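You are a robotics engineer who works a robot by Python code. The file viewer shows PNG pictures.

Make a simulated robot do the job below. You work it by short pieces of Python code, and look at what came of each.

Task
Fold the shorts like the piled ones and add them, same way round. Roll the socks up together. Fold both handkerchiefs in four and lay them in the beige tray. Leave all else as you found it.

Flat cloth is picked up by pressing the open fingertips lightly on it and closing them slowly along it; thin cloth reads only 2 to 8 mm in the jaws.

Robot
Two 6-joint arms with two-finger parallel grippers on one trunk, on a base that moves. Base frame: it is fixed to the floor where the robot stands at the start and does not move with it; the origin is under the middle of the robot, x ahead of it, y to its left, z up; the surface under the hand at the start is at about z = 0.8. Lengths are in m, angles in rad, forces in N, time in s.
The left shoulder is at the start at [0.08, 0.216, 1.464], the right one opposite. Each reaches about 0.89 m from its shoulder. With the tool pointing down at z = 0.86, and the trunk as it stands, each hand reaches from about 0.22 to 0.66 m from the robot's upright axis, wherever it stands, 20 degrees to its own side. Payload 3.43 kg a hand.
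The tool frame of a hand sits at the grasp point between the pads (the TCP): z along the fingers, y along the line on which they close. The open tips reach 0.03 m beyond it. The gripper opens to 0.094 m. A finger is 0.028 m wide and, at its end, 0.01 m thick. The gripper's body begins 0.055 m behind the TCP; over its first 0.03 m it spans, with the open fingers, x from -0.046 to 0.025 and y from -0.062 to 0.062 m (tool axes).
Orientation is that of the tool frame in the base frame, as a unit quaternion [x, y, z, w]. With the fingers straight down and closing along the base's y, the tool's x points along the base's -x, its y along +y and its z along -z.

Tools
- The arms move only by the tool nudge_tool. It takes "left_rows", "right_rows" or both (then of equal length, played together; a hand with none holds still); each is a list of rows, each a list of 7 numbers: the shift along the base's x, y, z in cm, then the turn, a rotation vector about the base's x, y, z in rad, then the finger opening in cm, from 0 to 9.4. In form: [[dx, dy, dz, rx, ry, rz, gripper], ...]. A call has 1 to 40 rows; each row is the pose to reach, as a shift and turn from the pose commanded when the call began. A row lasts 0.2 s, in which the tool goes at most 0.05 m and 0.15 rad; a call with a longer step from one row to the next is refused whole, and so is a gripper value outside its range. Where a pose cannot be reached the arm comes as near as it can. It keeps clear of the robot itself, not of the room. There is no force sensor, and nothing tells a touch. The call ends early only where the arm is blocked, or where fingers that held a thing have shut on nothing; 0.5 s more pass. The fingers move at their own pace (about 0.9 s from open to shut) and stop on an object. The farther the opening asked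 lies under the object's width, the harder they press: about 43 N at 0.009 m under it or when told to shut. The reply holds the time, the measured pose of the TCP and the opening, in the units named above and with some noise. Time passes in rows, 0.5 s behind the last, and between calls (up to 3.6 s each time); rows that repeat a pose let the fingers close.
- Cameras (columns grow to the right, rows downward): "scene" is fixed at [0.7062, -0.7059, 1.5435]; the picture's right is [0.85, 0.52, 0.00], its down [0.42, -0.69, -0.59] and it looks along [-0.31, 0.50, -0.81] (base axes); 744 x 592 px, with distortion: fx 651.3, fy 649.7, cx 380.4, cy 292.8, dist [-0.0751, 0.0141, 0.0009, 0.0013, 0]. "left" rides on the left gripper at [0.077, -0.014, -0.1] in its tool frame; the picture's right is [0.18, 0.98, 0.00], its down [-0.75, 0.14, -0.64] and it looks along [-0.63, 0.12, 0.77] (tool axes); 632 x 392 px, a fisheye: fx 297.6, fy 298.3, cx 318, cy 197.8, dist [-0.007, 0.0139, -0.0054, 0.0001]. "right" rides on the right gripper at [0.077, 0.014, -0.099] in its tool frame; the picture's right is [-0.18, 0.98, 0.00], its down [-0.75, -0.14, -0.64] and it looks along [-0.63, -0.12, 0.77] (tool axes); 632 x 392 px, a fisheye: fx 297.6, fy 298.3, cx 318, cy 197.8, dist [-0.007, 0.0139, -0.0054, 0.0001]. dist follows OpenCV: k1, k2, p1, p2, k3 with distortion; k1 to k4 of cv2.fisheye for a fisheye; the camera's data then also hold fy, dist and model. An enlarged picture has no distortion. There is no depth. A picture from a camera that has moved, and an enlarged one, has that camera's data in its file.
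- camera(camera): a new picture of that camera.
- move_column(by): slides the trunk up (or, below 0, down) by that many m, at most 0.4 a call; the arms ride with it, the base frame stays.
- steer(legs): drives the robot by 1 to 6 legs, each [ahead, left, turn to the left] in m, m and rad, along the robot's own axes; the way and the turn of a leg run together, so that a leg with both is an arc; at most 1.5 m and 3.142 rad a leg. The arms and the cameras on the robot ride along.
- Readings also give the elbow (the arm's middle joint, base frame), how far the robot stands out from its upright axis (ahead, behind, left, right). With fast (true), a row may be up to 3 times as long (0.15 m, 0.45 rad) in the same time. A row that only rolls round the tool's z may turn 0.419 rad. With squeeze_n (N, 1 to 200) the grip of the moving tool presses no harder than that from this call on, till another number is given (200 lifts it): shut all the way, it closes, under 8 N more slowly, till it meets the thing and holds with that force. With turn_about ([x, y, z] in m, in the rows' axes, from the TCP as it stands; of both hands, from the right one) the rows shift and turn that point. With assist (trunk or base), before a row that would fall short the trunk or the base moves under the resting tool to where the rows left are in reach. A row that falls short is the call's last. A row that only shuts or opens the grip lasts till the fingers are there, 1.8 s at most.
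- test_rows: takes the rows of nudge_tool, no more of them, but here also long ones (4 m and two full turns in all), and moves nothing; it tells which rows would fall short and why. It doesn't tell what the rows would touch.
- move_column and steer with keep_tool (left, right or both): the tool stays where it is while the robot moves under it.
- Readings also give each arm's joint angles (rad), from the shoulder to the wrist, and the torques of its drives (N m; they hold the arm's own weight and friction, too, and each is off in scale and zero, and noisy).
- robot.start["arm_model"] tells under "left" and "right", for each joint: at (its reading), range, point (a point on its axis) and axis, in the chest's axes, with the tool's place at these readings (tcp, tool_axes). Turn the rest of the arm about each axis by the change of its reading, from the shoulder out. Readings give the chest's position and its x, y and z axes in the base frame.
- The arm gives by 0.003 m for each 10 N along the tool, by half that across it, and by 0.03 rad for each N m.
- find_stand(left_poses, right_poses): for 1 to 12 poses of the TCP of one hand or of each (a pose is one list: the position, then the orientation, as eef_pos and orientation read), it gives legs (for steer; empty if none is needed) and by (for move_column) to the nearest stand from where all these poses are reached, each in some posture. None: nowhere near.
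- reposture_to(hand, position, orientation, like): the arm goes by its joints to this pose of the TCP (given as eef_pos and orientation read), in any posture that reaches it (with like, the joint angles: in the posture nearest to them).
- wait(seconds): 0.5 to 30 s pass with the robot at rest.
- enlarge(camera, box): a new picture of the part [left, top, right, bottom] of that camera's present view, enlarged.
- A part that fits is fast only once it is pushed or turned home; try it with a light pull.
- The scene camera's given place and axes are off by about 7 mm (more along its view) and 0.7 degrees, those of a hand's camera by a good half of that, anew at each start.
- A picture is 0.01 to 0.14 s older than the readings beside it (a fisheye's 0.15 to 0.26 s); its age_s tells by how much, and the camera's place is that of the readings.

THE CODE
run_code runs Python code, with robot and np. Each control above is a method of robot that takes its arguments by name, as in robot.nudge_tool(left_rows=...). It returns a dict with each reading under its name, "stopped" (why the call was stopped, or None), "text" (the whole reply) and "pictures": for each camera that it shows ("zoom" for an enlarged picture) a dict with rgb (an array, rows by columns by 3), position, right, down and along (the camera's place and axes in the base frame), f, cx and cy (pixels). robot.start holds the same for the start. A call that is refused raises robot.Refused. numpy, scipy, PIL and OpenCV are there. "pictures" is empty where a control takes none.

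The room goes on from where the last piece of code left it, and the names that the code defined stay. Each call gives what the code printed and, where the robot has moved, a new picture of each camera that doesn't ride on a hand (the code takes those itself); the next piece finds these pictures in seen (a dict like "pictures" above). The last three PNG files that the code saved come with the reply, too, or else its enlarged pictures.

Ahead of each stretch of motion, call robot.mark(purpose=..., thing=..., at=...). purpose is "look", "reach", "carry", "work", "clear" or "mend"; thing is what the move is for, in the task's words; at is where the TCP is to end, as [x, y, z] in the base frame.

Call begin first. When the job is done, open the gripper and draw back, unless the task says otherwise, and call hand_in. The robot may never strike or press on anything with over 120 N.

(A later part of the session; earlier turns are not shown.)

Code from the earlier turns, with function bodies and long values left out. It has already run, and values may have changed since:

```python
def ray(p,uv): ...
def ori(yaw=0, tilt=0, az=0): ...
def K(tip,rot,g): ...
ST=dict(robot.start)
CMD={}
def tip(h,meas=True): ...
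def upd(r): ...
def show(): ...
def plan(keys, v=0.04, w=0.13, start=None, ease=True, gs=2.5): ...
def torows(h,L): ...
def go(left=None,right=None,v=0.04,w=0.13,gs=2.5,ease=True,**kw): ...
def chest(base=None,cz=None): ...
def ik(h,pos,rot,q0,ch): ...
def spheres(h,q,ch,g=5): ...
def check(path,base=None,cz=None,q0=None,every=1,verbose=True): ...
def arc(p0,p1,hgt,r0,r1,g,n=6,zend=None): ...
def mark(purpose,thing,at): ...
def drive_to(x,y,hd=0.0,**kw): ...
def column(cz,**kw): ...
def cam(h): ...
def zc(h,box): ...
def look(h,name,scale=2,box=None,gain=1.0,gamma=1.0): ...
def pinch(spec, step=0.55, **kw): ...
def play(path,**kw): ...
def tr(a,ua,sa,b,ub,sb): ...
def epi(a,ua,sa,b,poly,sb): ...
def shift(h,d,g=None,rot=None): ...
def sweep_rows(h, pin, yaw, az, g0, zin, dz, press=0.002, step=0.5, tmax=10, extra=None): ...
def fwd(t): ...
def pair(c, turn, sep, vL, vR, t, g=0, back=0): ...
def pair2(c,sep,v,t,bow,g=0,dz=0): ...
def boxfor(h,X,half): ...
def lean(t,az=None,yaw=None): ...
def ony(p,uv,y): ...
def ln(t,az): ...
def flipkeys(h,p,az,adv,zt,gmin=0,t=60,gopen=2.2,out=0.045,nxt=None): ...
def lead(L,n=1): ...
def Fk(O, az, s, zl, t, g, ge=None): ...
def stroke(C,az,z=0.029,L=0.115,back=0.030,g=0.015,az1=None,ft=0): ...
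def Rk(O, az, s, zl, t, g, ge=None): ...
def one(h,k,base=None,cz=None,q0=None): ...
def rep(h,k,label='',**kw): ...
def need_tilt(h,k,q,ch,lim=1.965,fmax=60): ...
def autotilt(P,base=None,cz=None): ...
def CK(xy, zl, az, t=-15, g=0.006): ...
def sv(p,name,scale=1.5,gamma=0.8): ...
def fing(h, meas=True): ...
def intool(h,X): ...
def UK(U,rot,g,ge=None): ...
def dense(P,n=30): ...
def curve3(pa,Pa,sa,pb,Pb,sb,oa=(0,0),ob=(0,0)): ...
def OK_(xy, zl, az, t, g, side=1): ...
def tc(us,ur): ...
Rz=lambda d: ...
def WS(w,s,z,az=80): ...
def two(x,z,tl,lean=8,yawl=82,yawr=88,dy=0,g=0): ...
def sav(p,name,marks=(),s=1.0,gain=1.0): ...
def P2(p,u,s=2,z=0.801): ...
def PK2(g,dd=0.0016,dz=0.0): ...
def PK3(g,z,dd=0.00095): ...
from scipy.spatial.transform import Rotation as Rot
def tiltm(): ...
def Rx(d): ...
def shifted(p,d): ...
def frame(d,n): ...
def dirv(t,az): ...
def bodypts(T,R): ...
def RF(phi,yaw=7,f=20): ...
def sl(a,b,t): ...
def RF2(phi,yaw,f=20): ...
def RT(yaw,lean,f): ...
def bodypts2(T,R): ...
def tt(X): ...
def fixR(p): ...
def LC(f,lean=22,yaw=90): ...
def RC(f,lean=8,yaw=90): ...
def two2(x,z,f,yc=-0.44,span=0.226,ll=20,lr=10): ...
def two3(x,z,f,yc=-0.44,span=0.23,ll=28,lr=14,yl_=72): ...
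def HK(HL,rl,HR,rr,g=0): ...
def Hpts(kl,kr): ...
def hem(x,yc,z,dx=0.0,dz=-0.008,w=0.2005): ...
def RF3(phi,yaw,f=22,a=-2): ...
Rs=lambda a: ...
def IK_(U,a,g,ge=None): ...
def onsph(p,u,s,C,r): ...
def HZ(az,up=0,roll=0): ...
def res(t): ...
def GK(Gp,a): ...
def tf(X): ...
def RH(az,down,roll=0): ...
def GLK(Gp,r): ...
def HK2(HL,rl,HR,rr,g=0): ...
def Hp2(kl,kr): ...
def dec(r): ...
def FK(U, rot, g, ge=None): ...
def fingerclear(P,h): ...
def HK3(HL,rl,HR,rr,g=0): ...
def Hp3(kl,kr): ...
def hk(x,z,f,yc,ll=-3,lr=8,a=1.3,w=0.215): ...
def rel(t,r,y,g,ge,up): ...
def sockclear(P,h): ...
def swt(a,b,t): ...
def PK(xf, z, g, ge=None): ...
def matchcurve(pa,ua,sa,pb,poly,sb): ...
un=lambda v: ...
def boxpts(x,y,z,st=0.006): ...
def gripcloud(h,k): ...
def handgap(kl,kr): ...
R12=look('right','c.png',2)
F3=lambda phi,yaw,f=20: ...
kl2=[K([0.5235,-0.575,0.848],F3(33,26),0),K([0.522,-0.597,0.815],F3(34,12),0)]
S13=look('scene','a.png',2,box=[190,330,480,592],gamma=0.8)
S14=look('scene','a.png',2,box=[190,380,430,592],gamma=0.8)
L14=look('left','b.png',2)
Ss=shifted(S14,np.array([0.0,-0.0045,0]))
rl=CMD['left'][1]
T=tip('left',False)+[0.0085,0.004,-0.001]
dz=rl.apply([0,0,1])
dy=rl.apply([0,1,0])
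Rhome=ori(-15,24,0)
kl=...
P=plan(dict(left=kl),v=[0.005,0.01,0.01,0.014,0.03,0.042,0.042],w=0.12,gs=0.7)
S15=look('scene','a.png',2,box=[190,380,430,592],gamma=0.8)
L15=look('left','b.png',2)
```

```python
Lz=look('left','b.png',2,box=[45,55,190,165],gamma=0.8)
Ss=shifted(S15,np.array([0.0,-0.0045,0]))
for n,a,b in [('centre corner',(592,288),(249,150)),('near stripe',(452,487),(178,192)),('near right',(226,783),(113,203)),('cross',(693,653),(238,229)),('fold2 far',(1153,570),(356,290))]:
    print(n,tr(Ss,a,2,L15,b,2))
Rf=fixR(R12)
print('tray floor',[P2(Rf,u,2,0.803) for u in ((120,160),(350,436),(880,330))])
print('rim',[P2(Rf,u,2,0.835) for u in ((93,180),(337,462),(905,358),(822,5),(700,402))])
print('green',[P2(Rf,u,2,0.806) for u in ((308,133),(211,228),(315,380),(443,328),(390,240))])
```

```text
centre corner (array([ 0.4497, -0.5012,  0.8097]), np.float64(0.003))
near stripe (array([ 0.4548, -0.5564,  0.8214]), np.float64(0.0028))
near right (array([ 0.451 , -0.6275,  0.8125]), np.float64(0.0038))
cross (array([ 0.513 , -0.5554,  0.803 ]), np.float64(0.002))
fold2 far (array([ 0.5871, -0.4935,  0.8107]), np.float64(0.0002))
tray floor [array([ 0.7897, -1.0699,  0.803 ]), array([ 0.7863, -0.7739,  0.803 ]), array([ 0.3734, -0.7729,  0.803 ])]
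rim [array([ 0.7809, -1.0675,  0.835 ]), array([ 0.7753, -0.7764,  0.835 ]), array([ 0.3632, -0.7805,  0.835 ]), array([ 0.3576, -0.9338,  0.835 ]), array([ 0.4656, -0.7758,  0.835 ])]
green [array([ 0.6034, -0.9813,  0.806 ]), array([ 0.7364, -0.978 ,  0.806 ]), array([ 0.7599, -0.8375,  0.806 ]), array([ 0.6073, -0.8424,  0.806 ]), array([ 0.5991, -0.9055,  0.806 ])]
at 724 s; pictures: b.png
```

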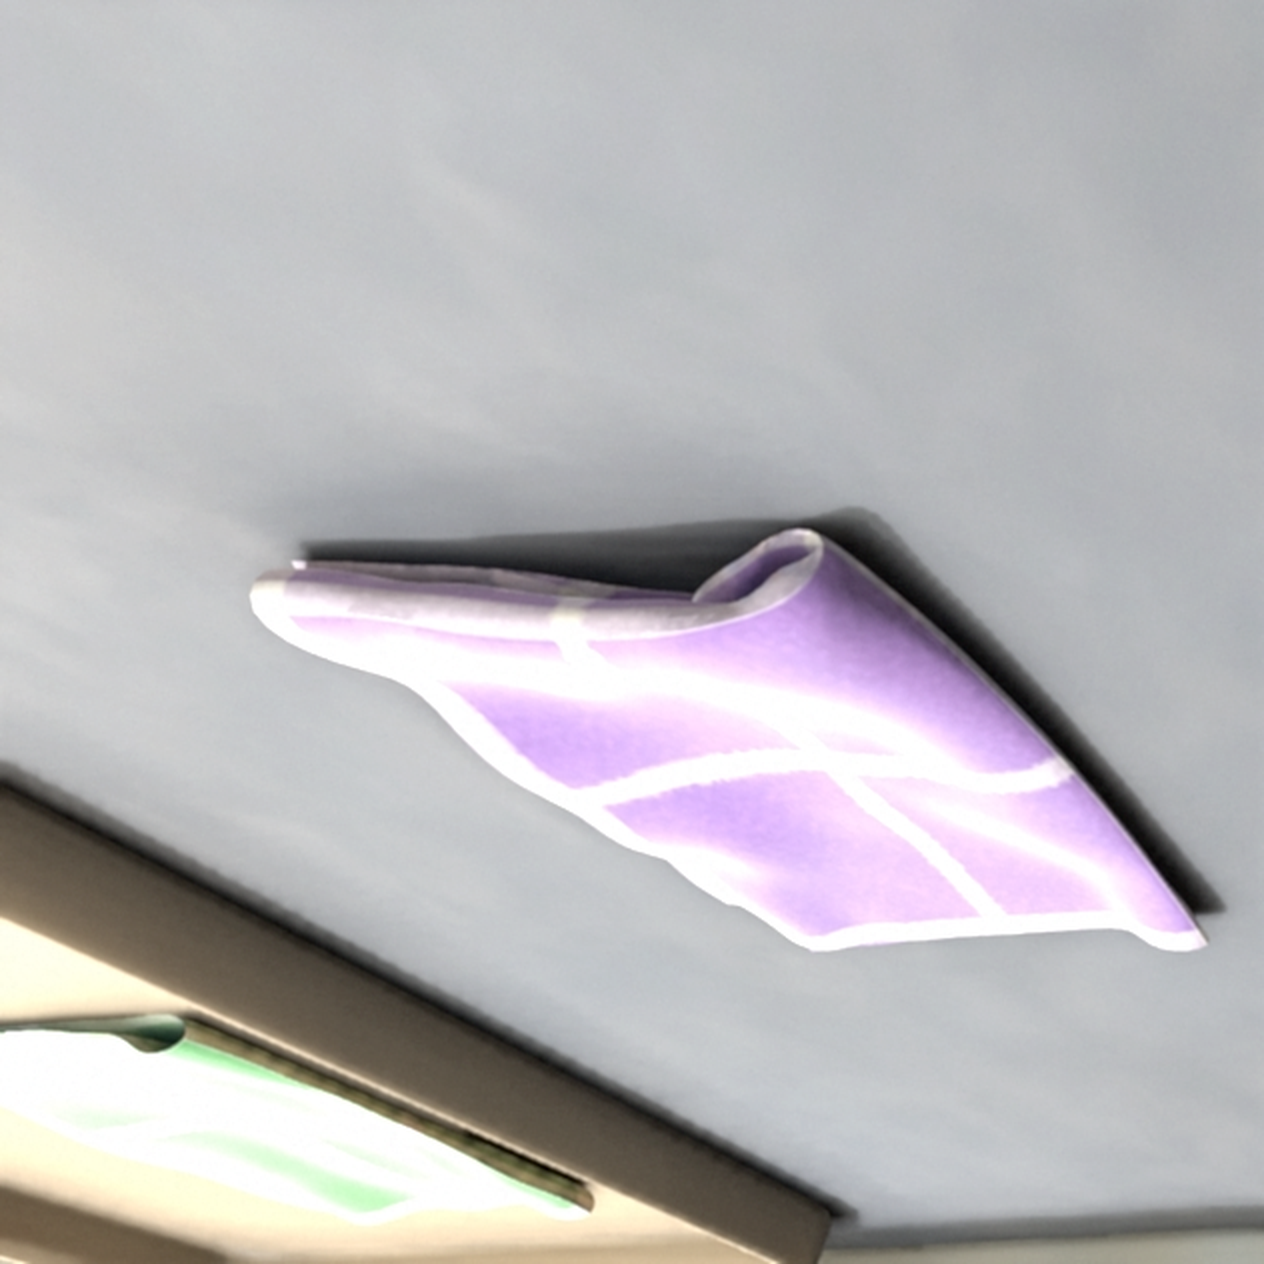

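```python
for u in ((293,563),(500,570),(600,585),(690,598),(800,530)): print(u,P2(Lz,u,2,0.805),P2(Lz,u,2,0.81))
Rc=RC(3,0,90)
kr=[K([0.435,-0.76,0.915],sl(CMD['right'][1],Rc,0.4),4.0),K([0.456,-0.62,0.888],sl(CMD['right'][1],Rc,0.9),4.7),K([0.465,-0.564,0.848],Rc,4.8)]
P=plan(dict(right=kr),v=[0.042,0.04,0.025],w=0.13); print(len(P['right'])); q=check(P,every=3)
mark('reach','purple handkerchief',kr[-1][0])
print(play(P)); show()
R16=look('right','c.png',2,gamma=0.8); L16=look('left','b.png',2,box=[45,35,190,165],gamma=0.8)
```

```text
(293, 563) [ 0.4497 -0.6167  0.805 ] [ 0.4465 -0.6097  0.81  ]
(500, 570) [ 0.455  -0.5758  0.805 ] [ 0.4517 -0.5697  0.81  ]
(600, 585) [ 0.4603 -0.5584  0.805 ] [ 0.4568 -0.5527  0.81  ]
(690, 598) [ 0.465  -0.5423  0.805 ] [ 0.4615 -0.5369  0.81  ]
(800, 530) [ 0.4518 -0.5054  0.805 ] [ 0.4485 -0.5008  0.81  ]
11
 0 | r [ 0.44 -0.09  2.17  0.11 -1.87 -1.74] e0.000 wall0.353 sill0.29 tab0.187 | gap 0.316
 3 | r [ 0.04 -0.10  2.17  0.02 -1.91 -1.47] e0.000 wall0.330 sill0.27 tab0.185 | gap 0.315
 6 | r [-0.30  0.02  1.98 -0.02 -1.92 -1.25] e0.000 wall0.304 sill0.25 tab0.168 | gap 0.247
 9 | r [-0.45  0.10  1.77 -0.02 -1.82 -1.13] e0.000 wall0.290 sill0.24 tab0.133 | gap 0.190
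10 | r [-0.47  0.11  1.73 -0.02 -1.79 -1.12] e0.000 wall0.289 sill0.24 tab0.124 | gap 0.184
True
left tip [ 0.42   -0.2909  0.96  ] err mm [-0.  -0.9  0. ] rot 0.006 open 0.0352 q [0.091, -0.293, 0.0, 2.438, 0.037, -1.726, -0.325] tau [-0.7, 2.78, 0.93, 8.42, 0.05, 0.53, 0.11]
right tip [ 0.4647 -0.5646  0.8476] err mm [-0.3 -0.6 -0.4] rot 0.004 open 0.0474 q [-0.469, 0.108, 0.0, 1.73, -0.021, -1.792, -1.117] tau [0.25, 8.44, -0.28, 4.95, 0.04, 0.24, -0.19]
t 726.5 base [0.0232, -0.5191, -0.014] chest [0.0241, -0.5212, 1.3905]
at 726 s; pictures: scene, c.png, b.png
```

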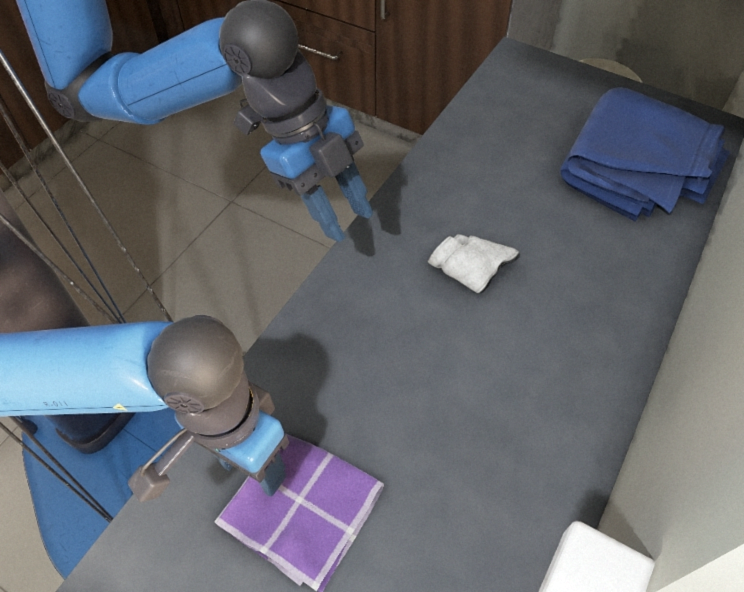

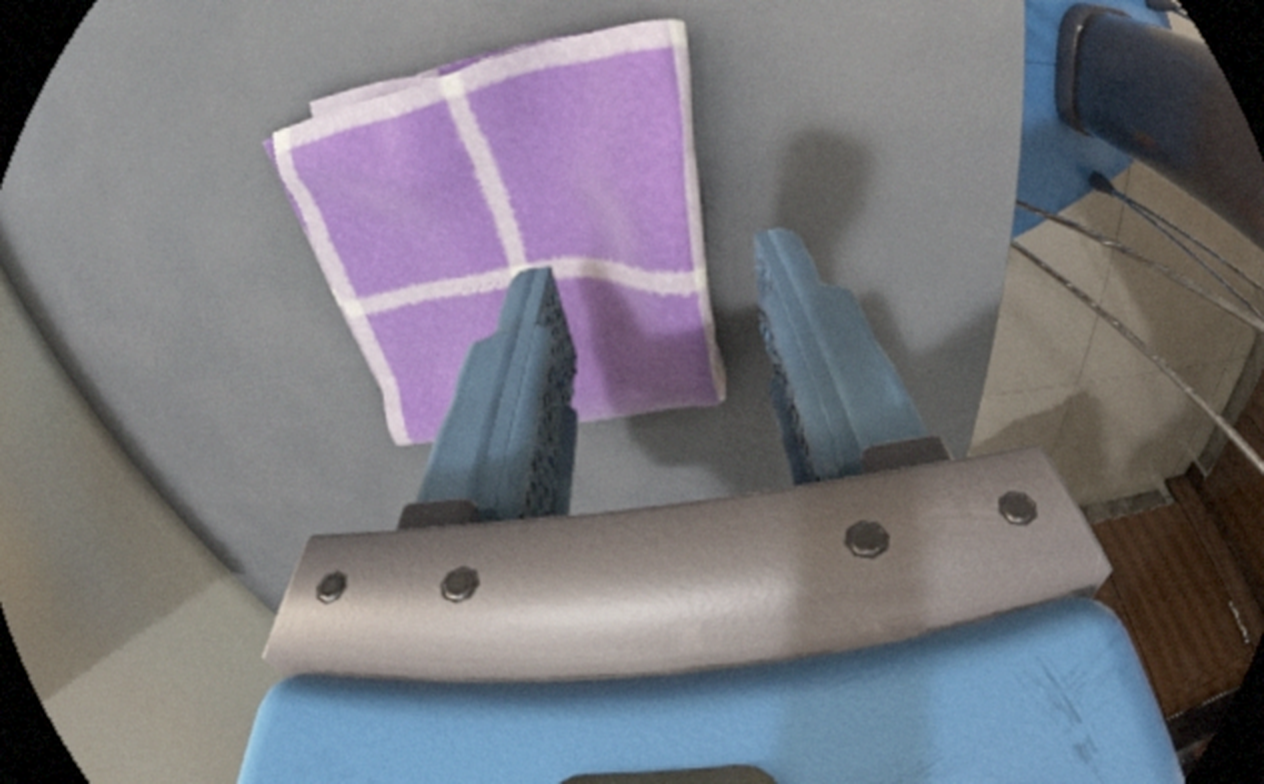

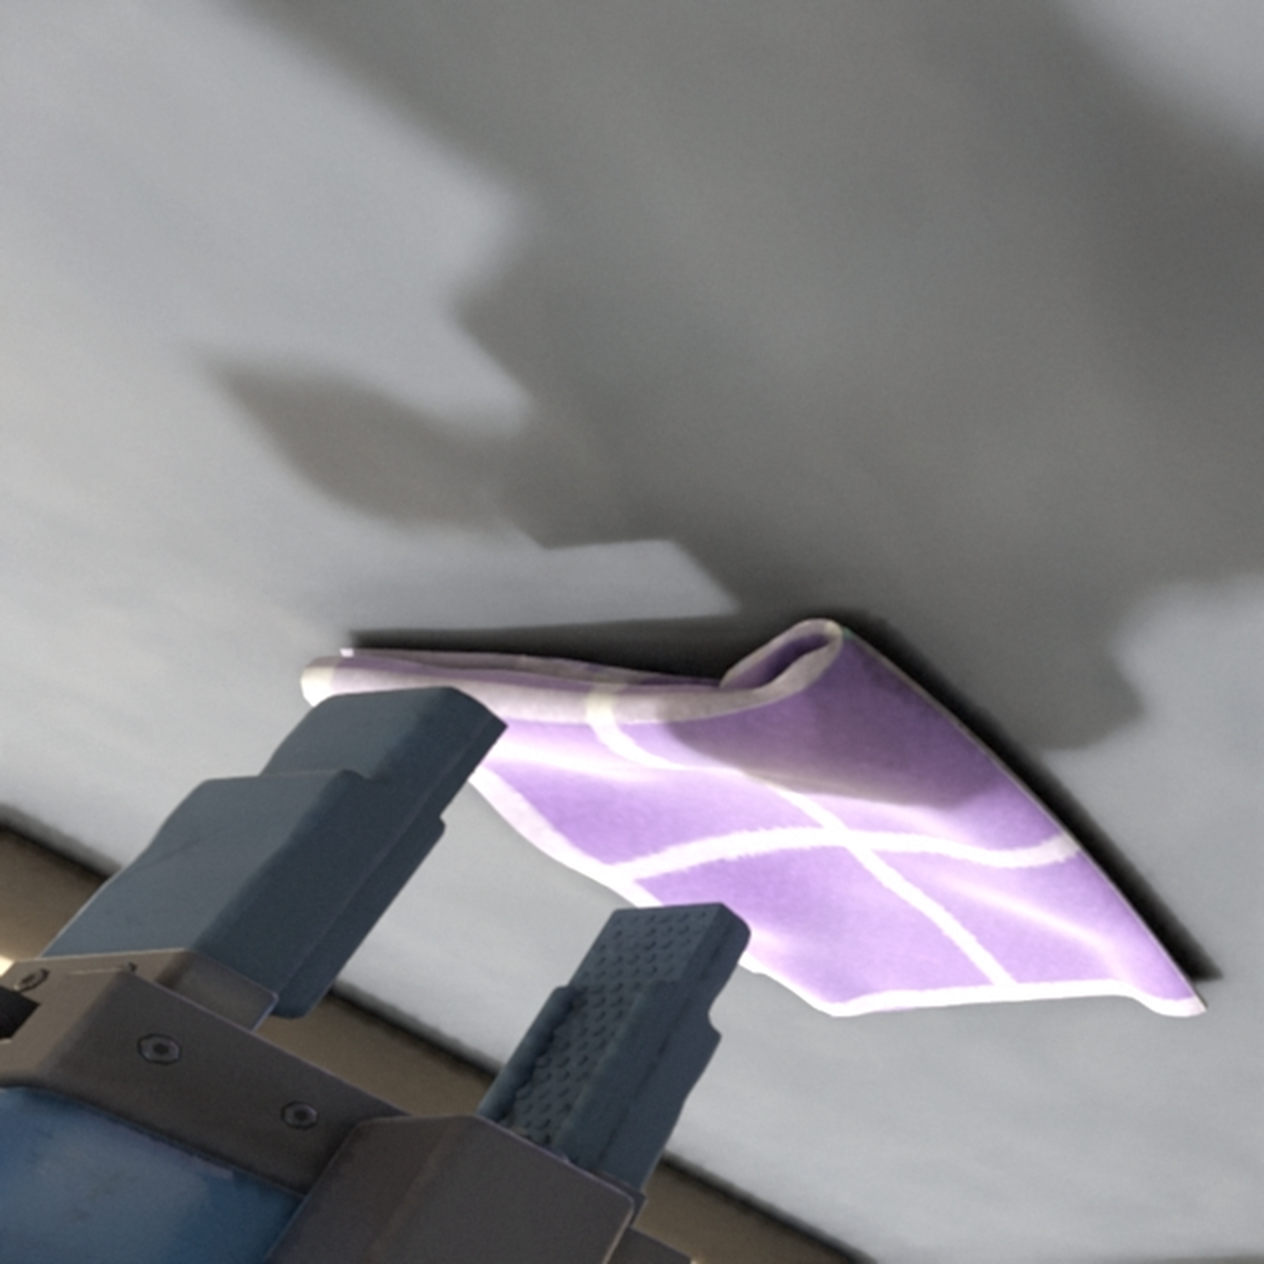

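```python
def SK(U,f,g,ge=None):
    r=RC(f,0,90); ge=g if ge is None else ge
    return K(np.array(U)+r.apply([0,1,0])*ge/200,r,g)
yg=-0.5655
rows=[SK([0.4905,yg,0.838],3,4.8),SK([0.491,yg,0.824],3.2,4.8),SK([0.491,yg,0.813],3.4,4.8),SK([0.491,yg,0.806],3.6,4.8),SK([0.491,yg,0.8035],3.6,4.8)]
gprev=4.8
for g in (4.3,3.8,3.3,2.8,2.3,1.8,1.3,0.7,0.0):
    ge=max(1.1,min(4.8,g+0.38)); f=np.degrees(np.arcsin(0.0034/(ge/100+0.006)))
    rows.append(SK([0.491,yg,0.8035],f,g,ge))
rows+=[SK([0.491,yg,0.8045],12.5,0,1.1),SK([0.491,yg,0.806],13.5,0,1.1)]
for k in rows: 
    t=k[0]+0.03*k[1].apply([0,0,1]); print(np.round(t,4),round(dec(k[1])[0],1),k[2])
mark('reach','purple handkerchief',rows[-1][0])
print(play(dict(right=rows))); show()
R17=look('right','c.png',2,gamma=0.8); L17=look('left','b.png',2,box=[45,45,190,165],gamma=0.8); S17=look('scene','a.png',2,box=[190,380,430,592],gamma=0.8)
```

```text
[ 0.4665 -0.5655  0.8367] 3.0 4.8
[ 0.467  -0.5655  0.8227] 3.2 4.8
[ 0.467  -0.5655  0.8116] 3.4 4.8
[ 0.467  -0.5655  0.8045] 3.6 4.8
[ 0.467  -0.5655  0.802 ] 3.6 4.8
[ 0.4676 -0.5655  0.802 ] 3.7 4.3
[ 0.4702 -0.5655  0.802 ] 4.1 3.8
[ 0.4727 -0.5655  0.802 ] 4.6 3.3
[ 0.4752 -0.5655  0.8021] 5.2 2.8
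[ 0.4777 -0.5655  0.8021] 5.9 2.3
[ 0.4802 -0.5655  0.8022] 7.0 1.8
[ 0.4827 -0.5655  0.8022] 8.6 1.3
[ 0.4856 -0.5655  0.8024] 11.5 0.7
[ 0.4856 -0.5655  0.8024] 11.5 0.0
[ 0.4856 -0.5655  0.8033] 12.5 0.0
[ 0.4857 -0.5655  0.8047] 13.5 0.0
True
left tip [ 0.4199 -0.2909  0.9601] err mm [-0.1 -0.9  0.1] rot 0.006 open 0.0352 q [0.091, -0.293, 0.0, 2.438, 0.037, -1.726, -0.325] tau [-0.83, 2.79, 1.12, 8.64, 0.03, 0.5, 0.1]
right tip [ 0.4854 -0.5658  0.8043] err mm [-0.3 -0.3 -0.4] rot 0.005 open 0.0096 q [-0.492, 0.042, 0.0, 1.655, -0.105, -1.487, -1.093] tau [0.02, 7.83, -0.22, 5.16, -0.26, 0.38, -0.19]
t 730.8 base [0.0233, -0.519, -0.014] chest [0.024, -0.5213, 1.3905]
at 731 s; pictures: scene, c.png, b.png, a.png
```

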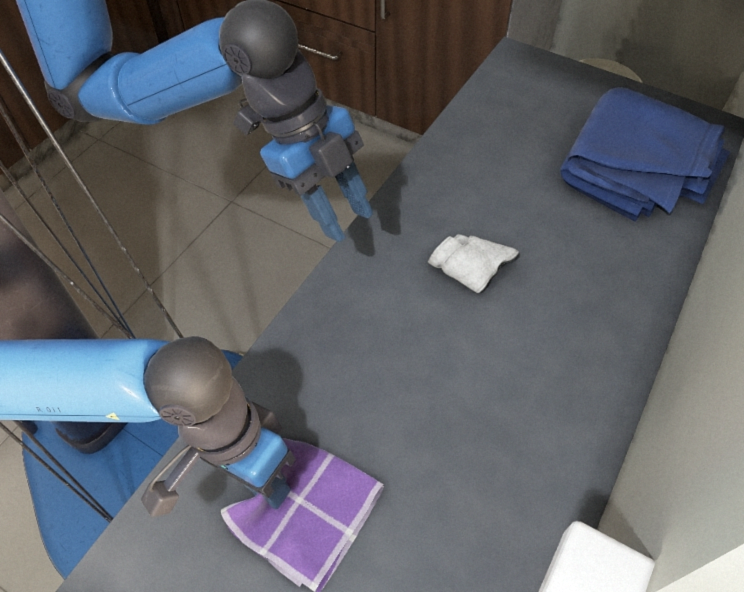

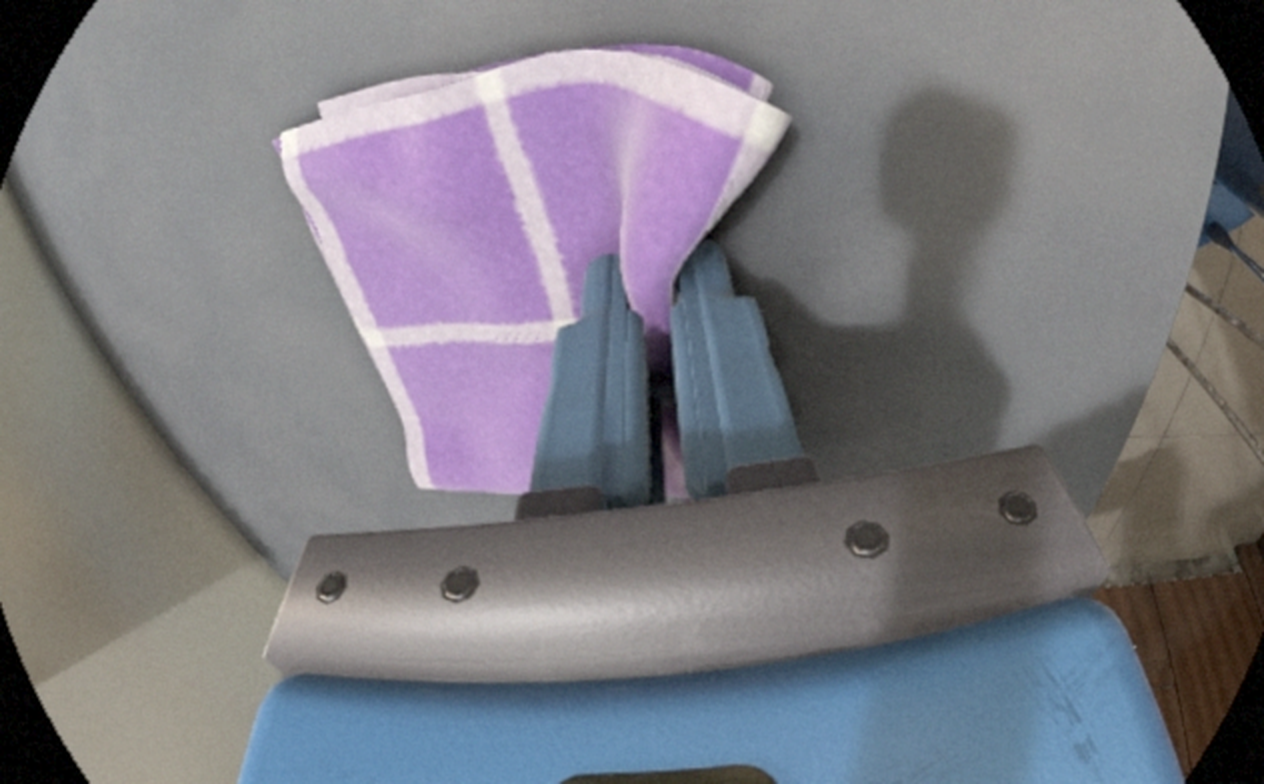

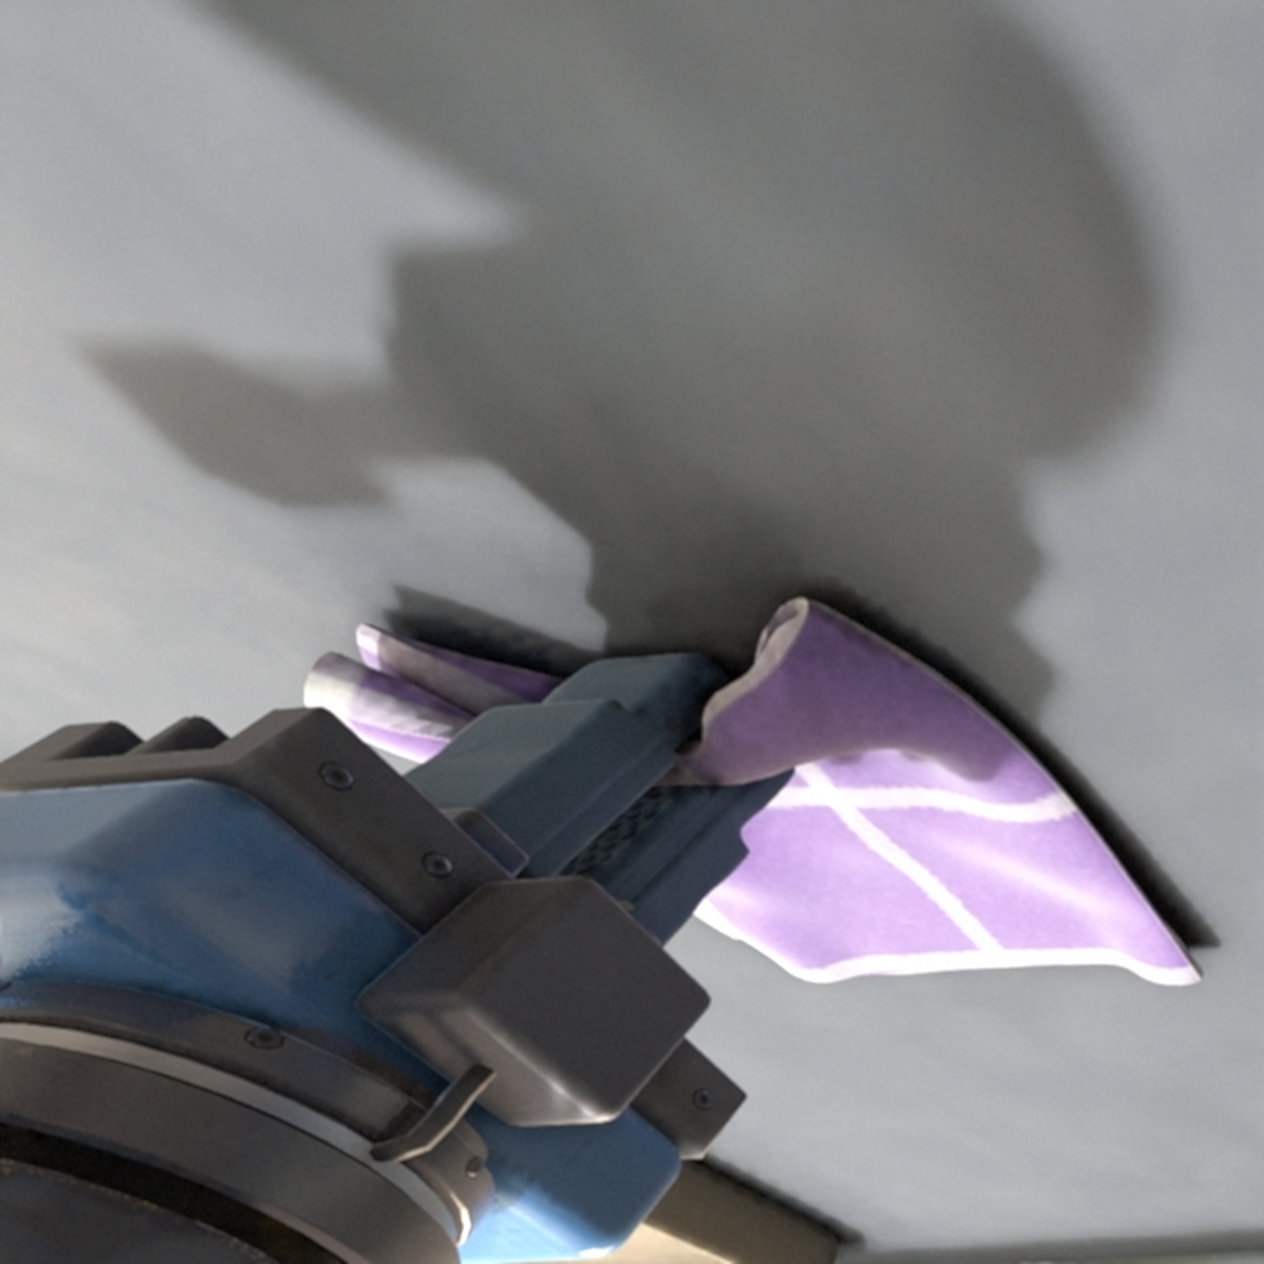

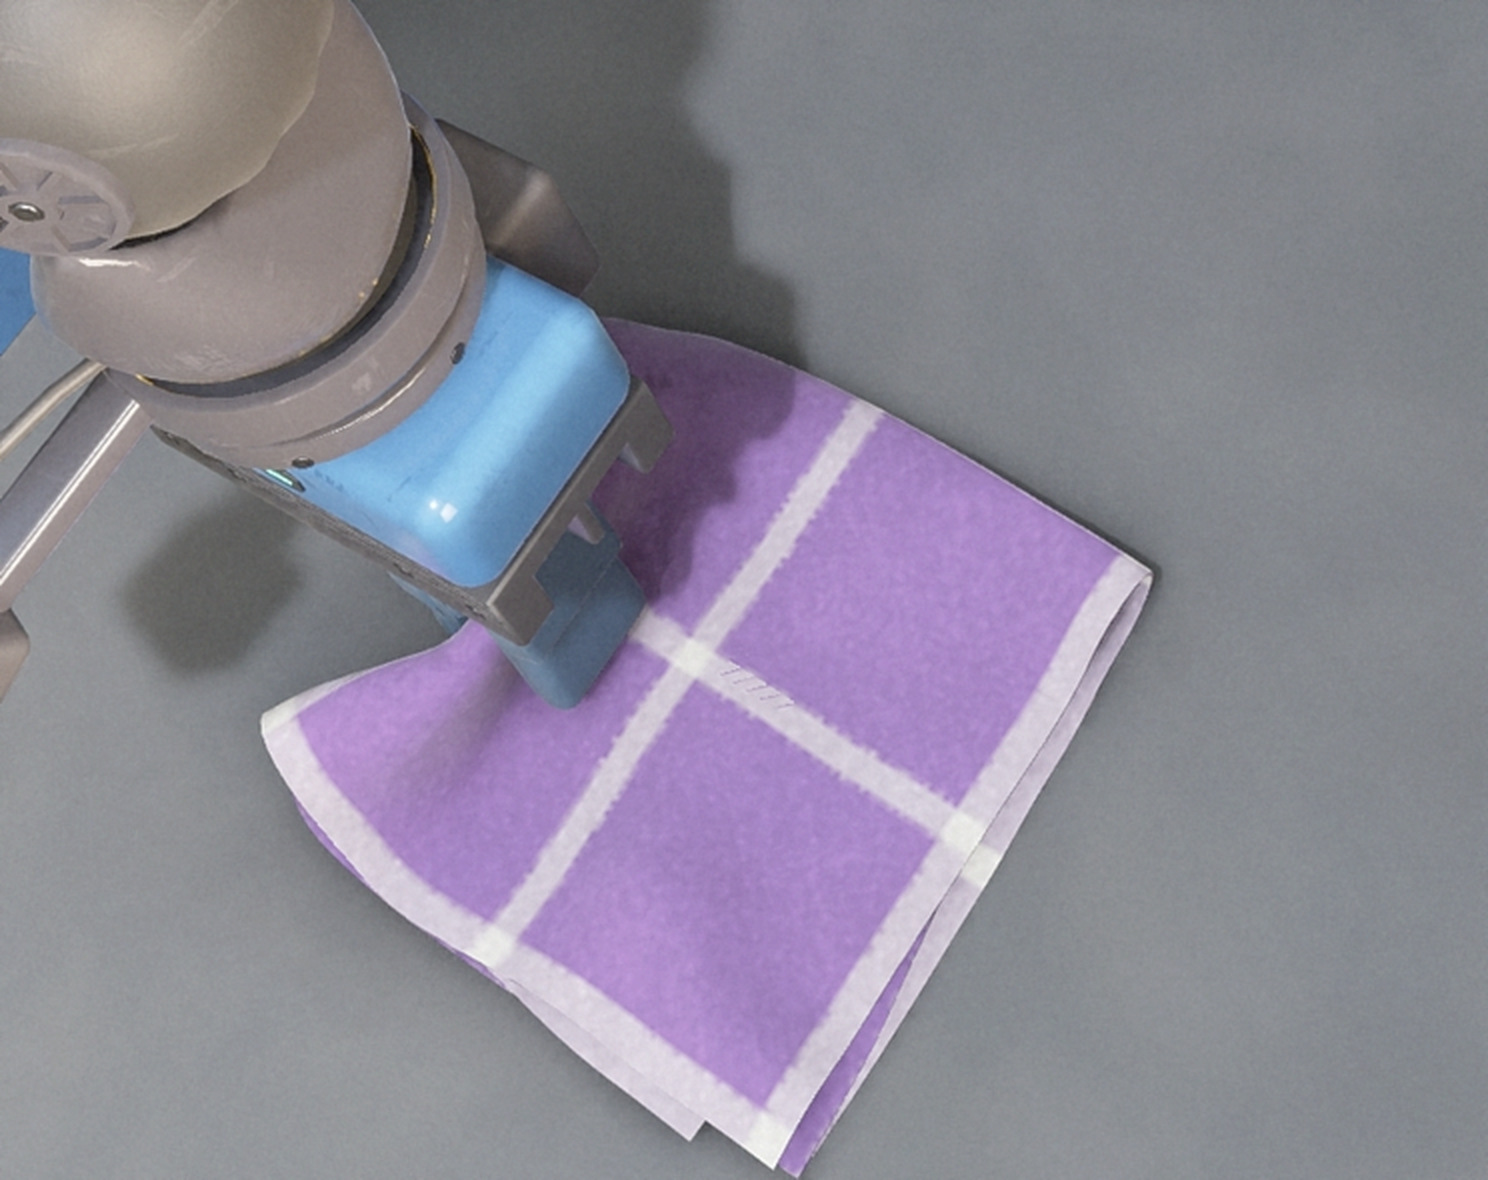

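```python
kr=[K([0.487,yg,0.826],RC(22,0,90),0),K([0.495,yg,0.856],RC(36,0,90),0)]
P=plan(dict(right=kr),v=0.014,w=0.1); print(len(P['right'])); q=check(P,every=3)
mark('carry','purple handkerchief',kr[-1][0])
print(play(P)); show()
R18=look('right','c.png',2,gamma=0.8); L18=look('left','b.png',2,box=[45,55,200,185],gamma=0.8); S18=look('scene','a.png',2,box=[190,380,430,592],gamma=0.8)
```

```text
5
 0 | r [-0.50  0.01  1.70 -0.14 -1.46 -1.08] e0.000 wall0.295 sill0.26 tab0.076 | gap 0.175
 3 | r [-0.59 -0.11  1.87 -0.31 -1.27 -0.98] e0.000 wall0.312 sill0.27 tab0.091 | gap 0.168
 4 | r [-0.60 -0.13  1.88 -0.35 -1.22 -0.95] e0.000 wall0.310 sill0.28 tab0.092 | gap 0.169
True
left tip [ 0.4199 -0.2909  0.9601] err mm [-0.1 -0.9  0.1] rot 0.006 open 0.0352 q [0.091, -0.293, 0.0, 2.438, 0.037, -1.726, -0.325] tau [-1.0, 2.47, 1.23, 8.12, 0.03, 0.52, 0.11]
right tip [ 0.4948 -0.5662  0.856 ] err mm [-0.2 -0.7  0. ] rot 0.002 open 0.0097 q [-0.604, -0.133, 0.0, 1.881, -0.354, -1.227, -0.946] tau [-0.16, 5.29, -0.23, 5.32, -0.59, 1.0, -0.15]
t 732.1 base [0.0233, -0.5191, -0.014] chest [0.024, -0.5212, 1.3905]
at 732 s; pictures: scene, c.png, b.png, a.png
```

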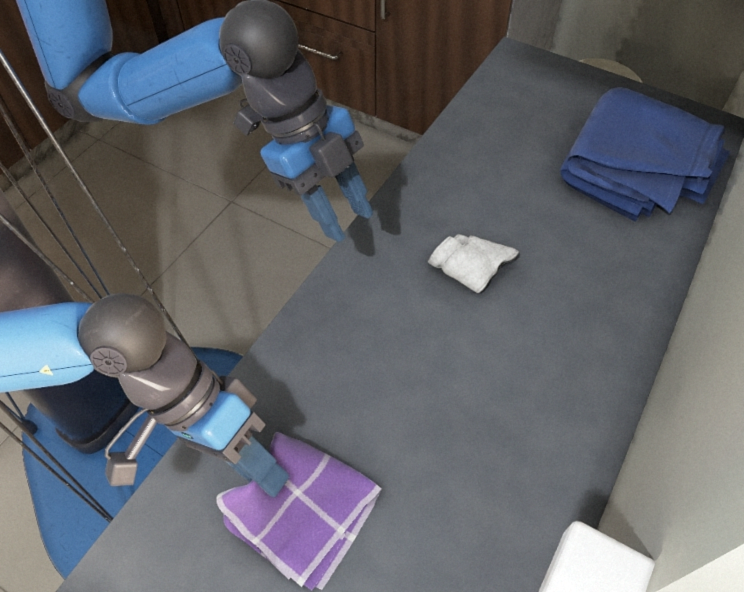

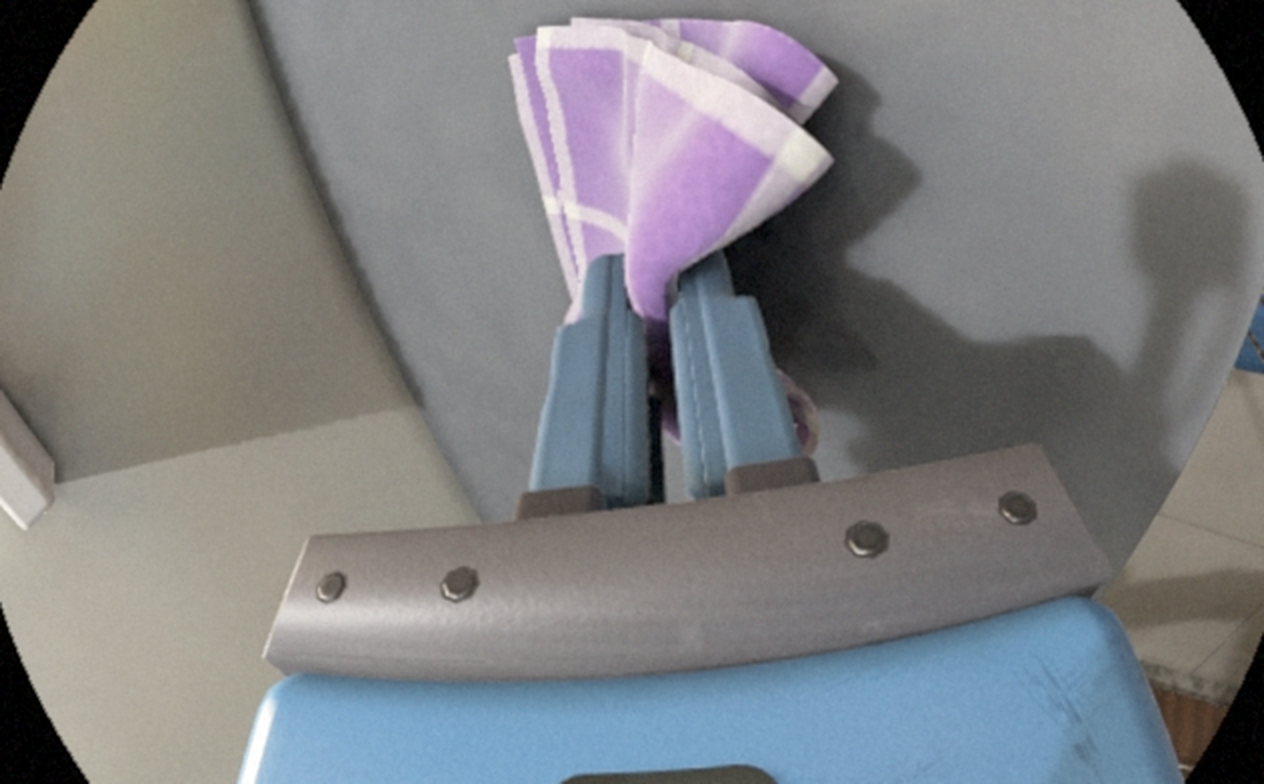

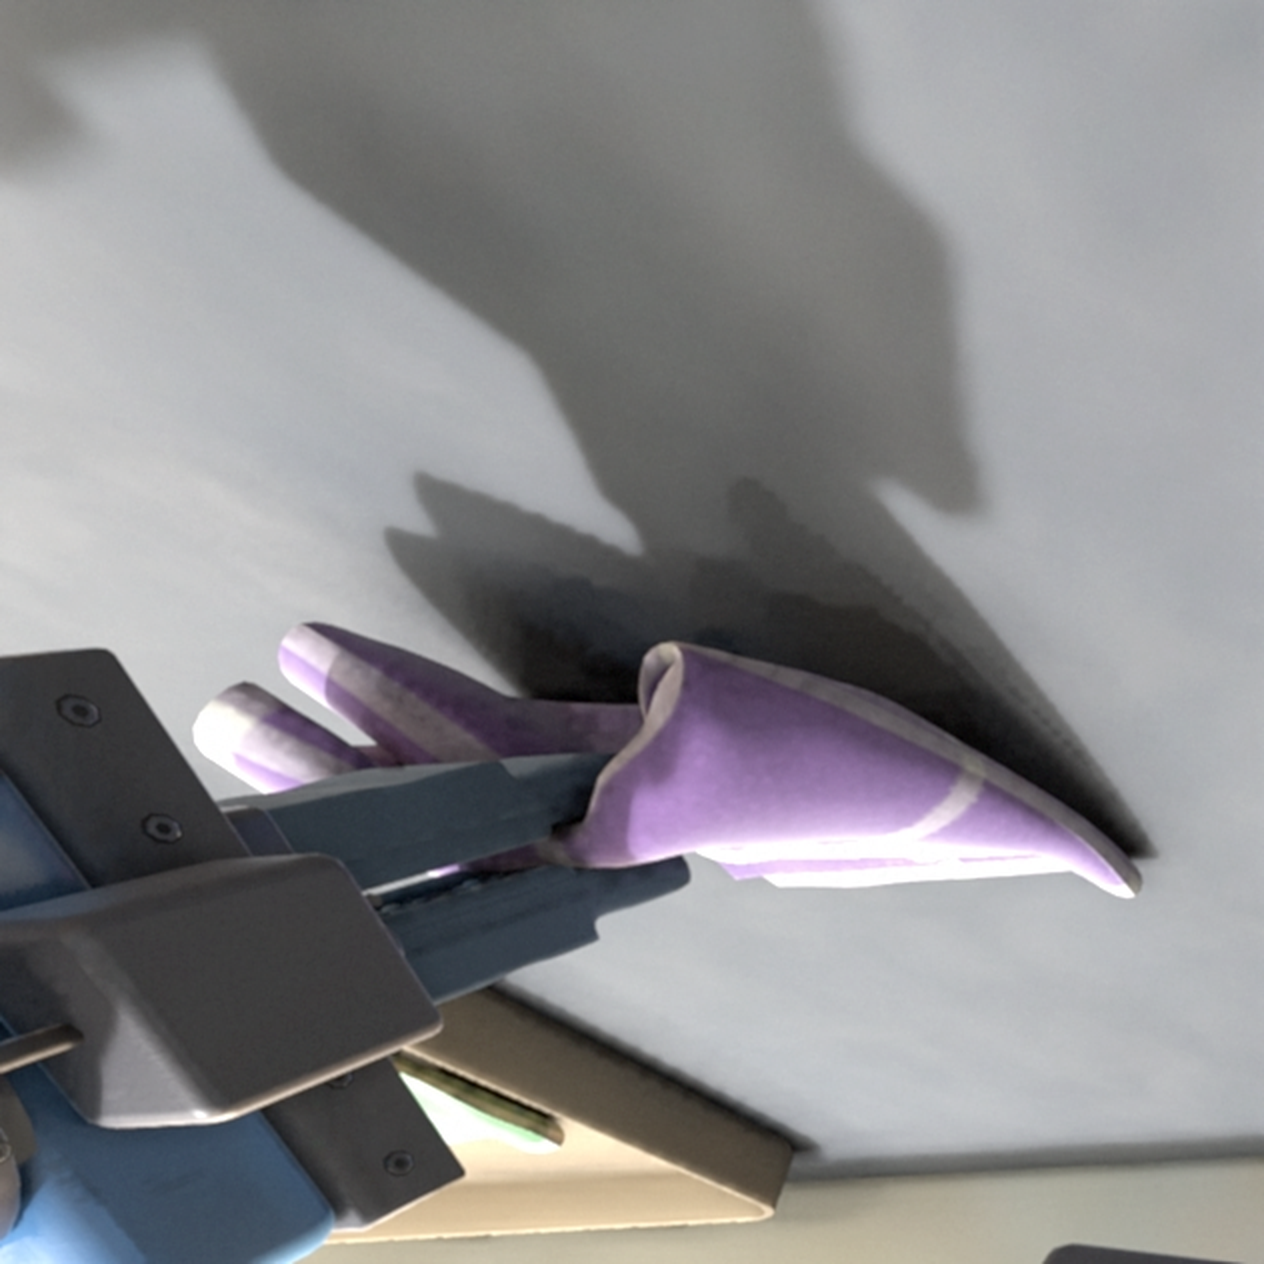

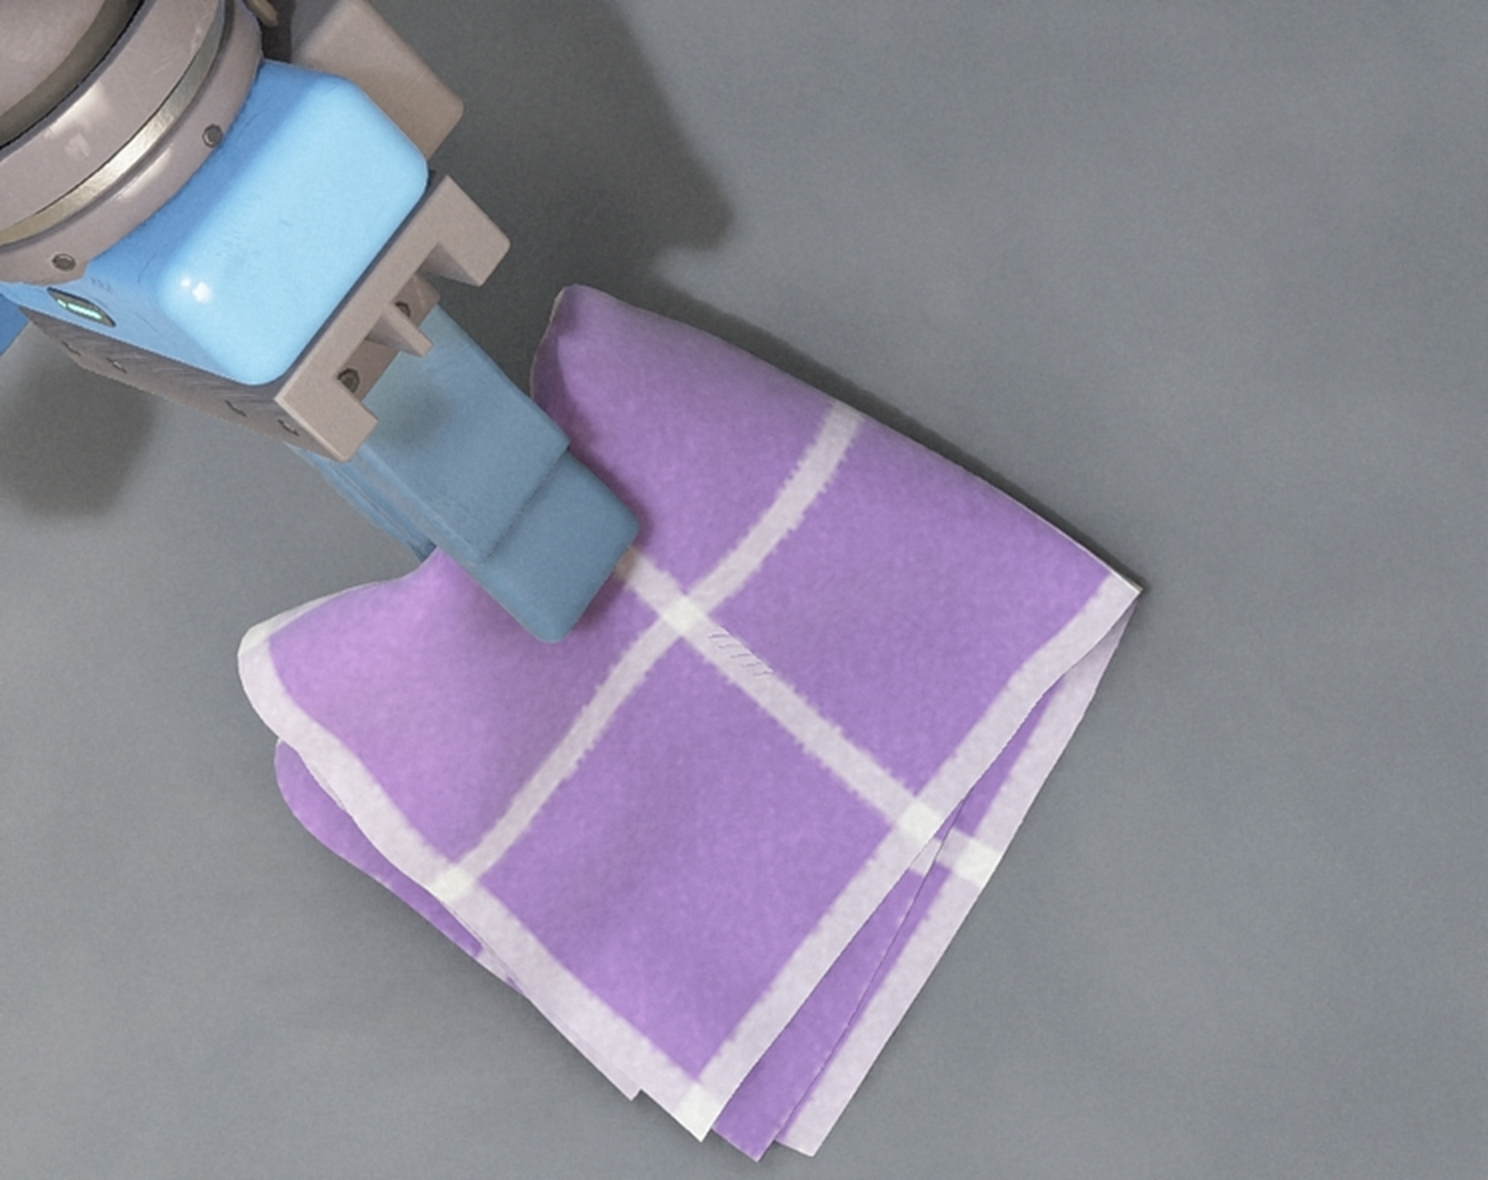

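```python
Rf=fixR(R18); Ss=shifted(S18,np.array([0.0,-0.0045,0]))
print('lower corner',tr(L18,(281,655),2,Rf,(837,80),2),'upper corner',tr(L18,(195,735),2,Rf,(833,160),2), tr(L18,(195,735),2,Ss,(245,635),2))
print('centre corner',tr(L18,(665,645),2,Ss,(570,288),2),tr(L18,(665,645),2,Rf,(815,440),2))
M=Rot.from_quat(ST['right_orientation']).as_matrix(); T=tip('right')
for u in ((400,700),(470,755),(520,700),(630,705)):
    D=ray(L18,np.array(u)/2)
    out=[]
    for y in (-0.60,-0.59,-0.58,-0.57):
        X=L18['position']+(y-L18['position'][1])/D[1]*D; out.append((np.round(X,3).tolist(),np.round(M.T@(X-T),3).tolist()))
    print(u,*out,sep='\n   ')
Lz=look('left','b.png',2,box=[85,110,140,165],gamma=0.6); Rz_=look('right','c.png',2,box=[290,90,420,240],gamma=0.55,gain=1.2)
```

```text
lower corner (array([ 0.4582, -0.6165,  0.8305]), np.float64(0.0041)) upper corner (array([ 0.45  , -0.6082,  0.8612]), np.float64(0.0049)) (array([ 0.4529, -0.6099,  0.8629]), np.float64(0.0026))
centre corner (array([ 0.4559, -0.5157,  0.8456]), np.float64(0.0001)) (array([ 0.4578, -0.5197,  0.842 ]), np.float64(0.0008))
(400, 700)
   ([0.474, -0.6, 0.835], [0.034, 0.03, 0.005])
   ([0.468, -0.59, 0.842], [0.024, 0.03, -0.004])
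   ([0.462, -0.58, 0.848], [0.014, 0.031, -0.013])
   ([0.457, -0.57, 0.855], [0.004, 0.032, -0.021])
(470, 755)
   ([0.489, -0.6, 0.836], [0.034, 0.016, 0.013])
   ([0.483, -0.59, 0.843], [0.024, 0.017, 0.004])
   ([0.477, -0.58, 0.85], [0.014, 0.018, -0.005])
   ([0.471, -0.57, 0.856], [0.004, 0.019, -0.014])
(520, 700)
   ([0.492, -0.6, 0.816], [0.034, 0.026, 0.031])
   ([0.486, -0.59, 0.823], [0.024, 0.026, 0.021])
   ([0.48, -0.58, 0.83], [0.014, 0.027, 0.012])
   ([0.474, -0.57, 0.838], [0.004, 0.028, 0.002])
(630, 705)
   ([0.513, -0.6, 0.796], [0.034, 0.02, 0.059])
   ([0.507, -0.59, 0.804], [0.024, 0.021, 0.049])
   ([0.5, -0.58, 0.812], [0.014, 0.022, 0.038])
   ([0.493, -0.57, 0.82], [0.004, 0.023, 0.028])
at 732 s; pictures: b.png, c.png
```

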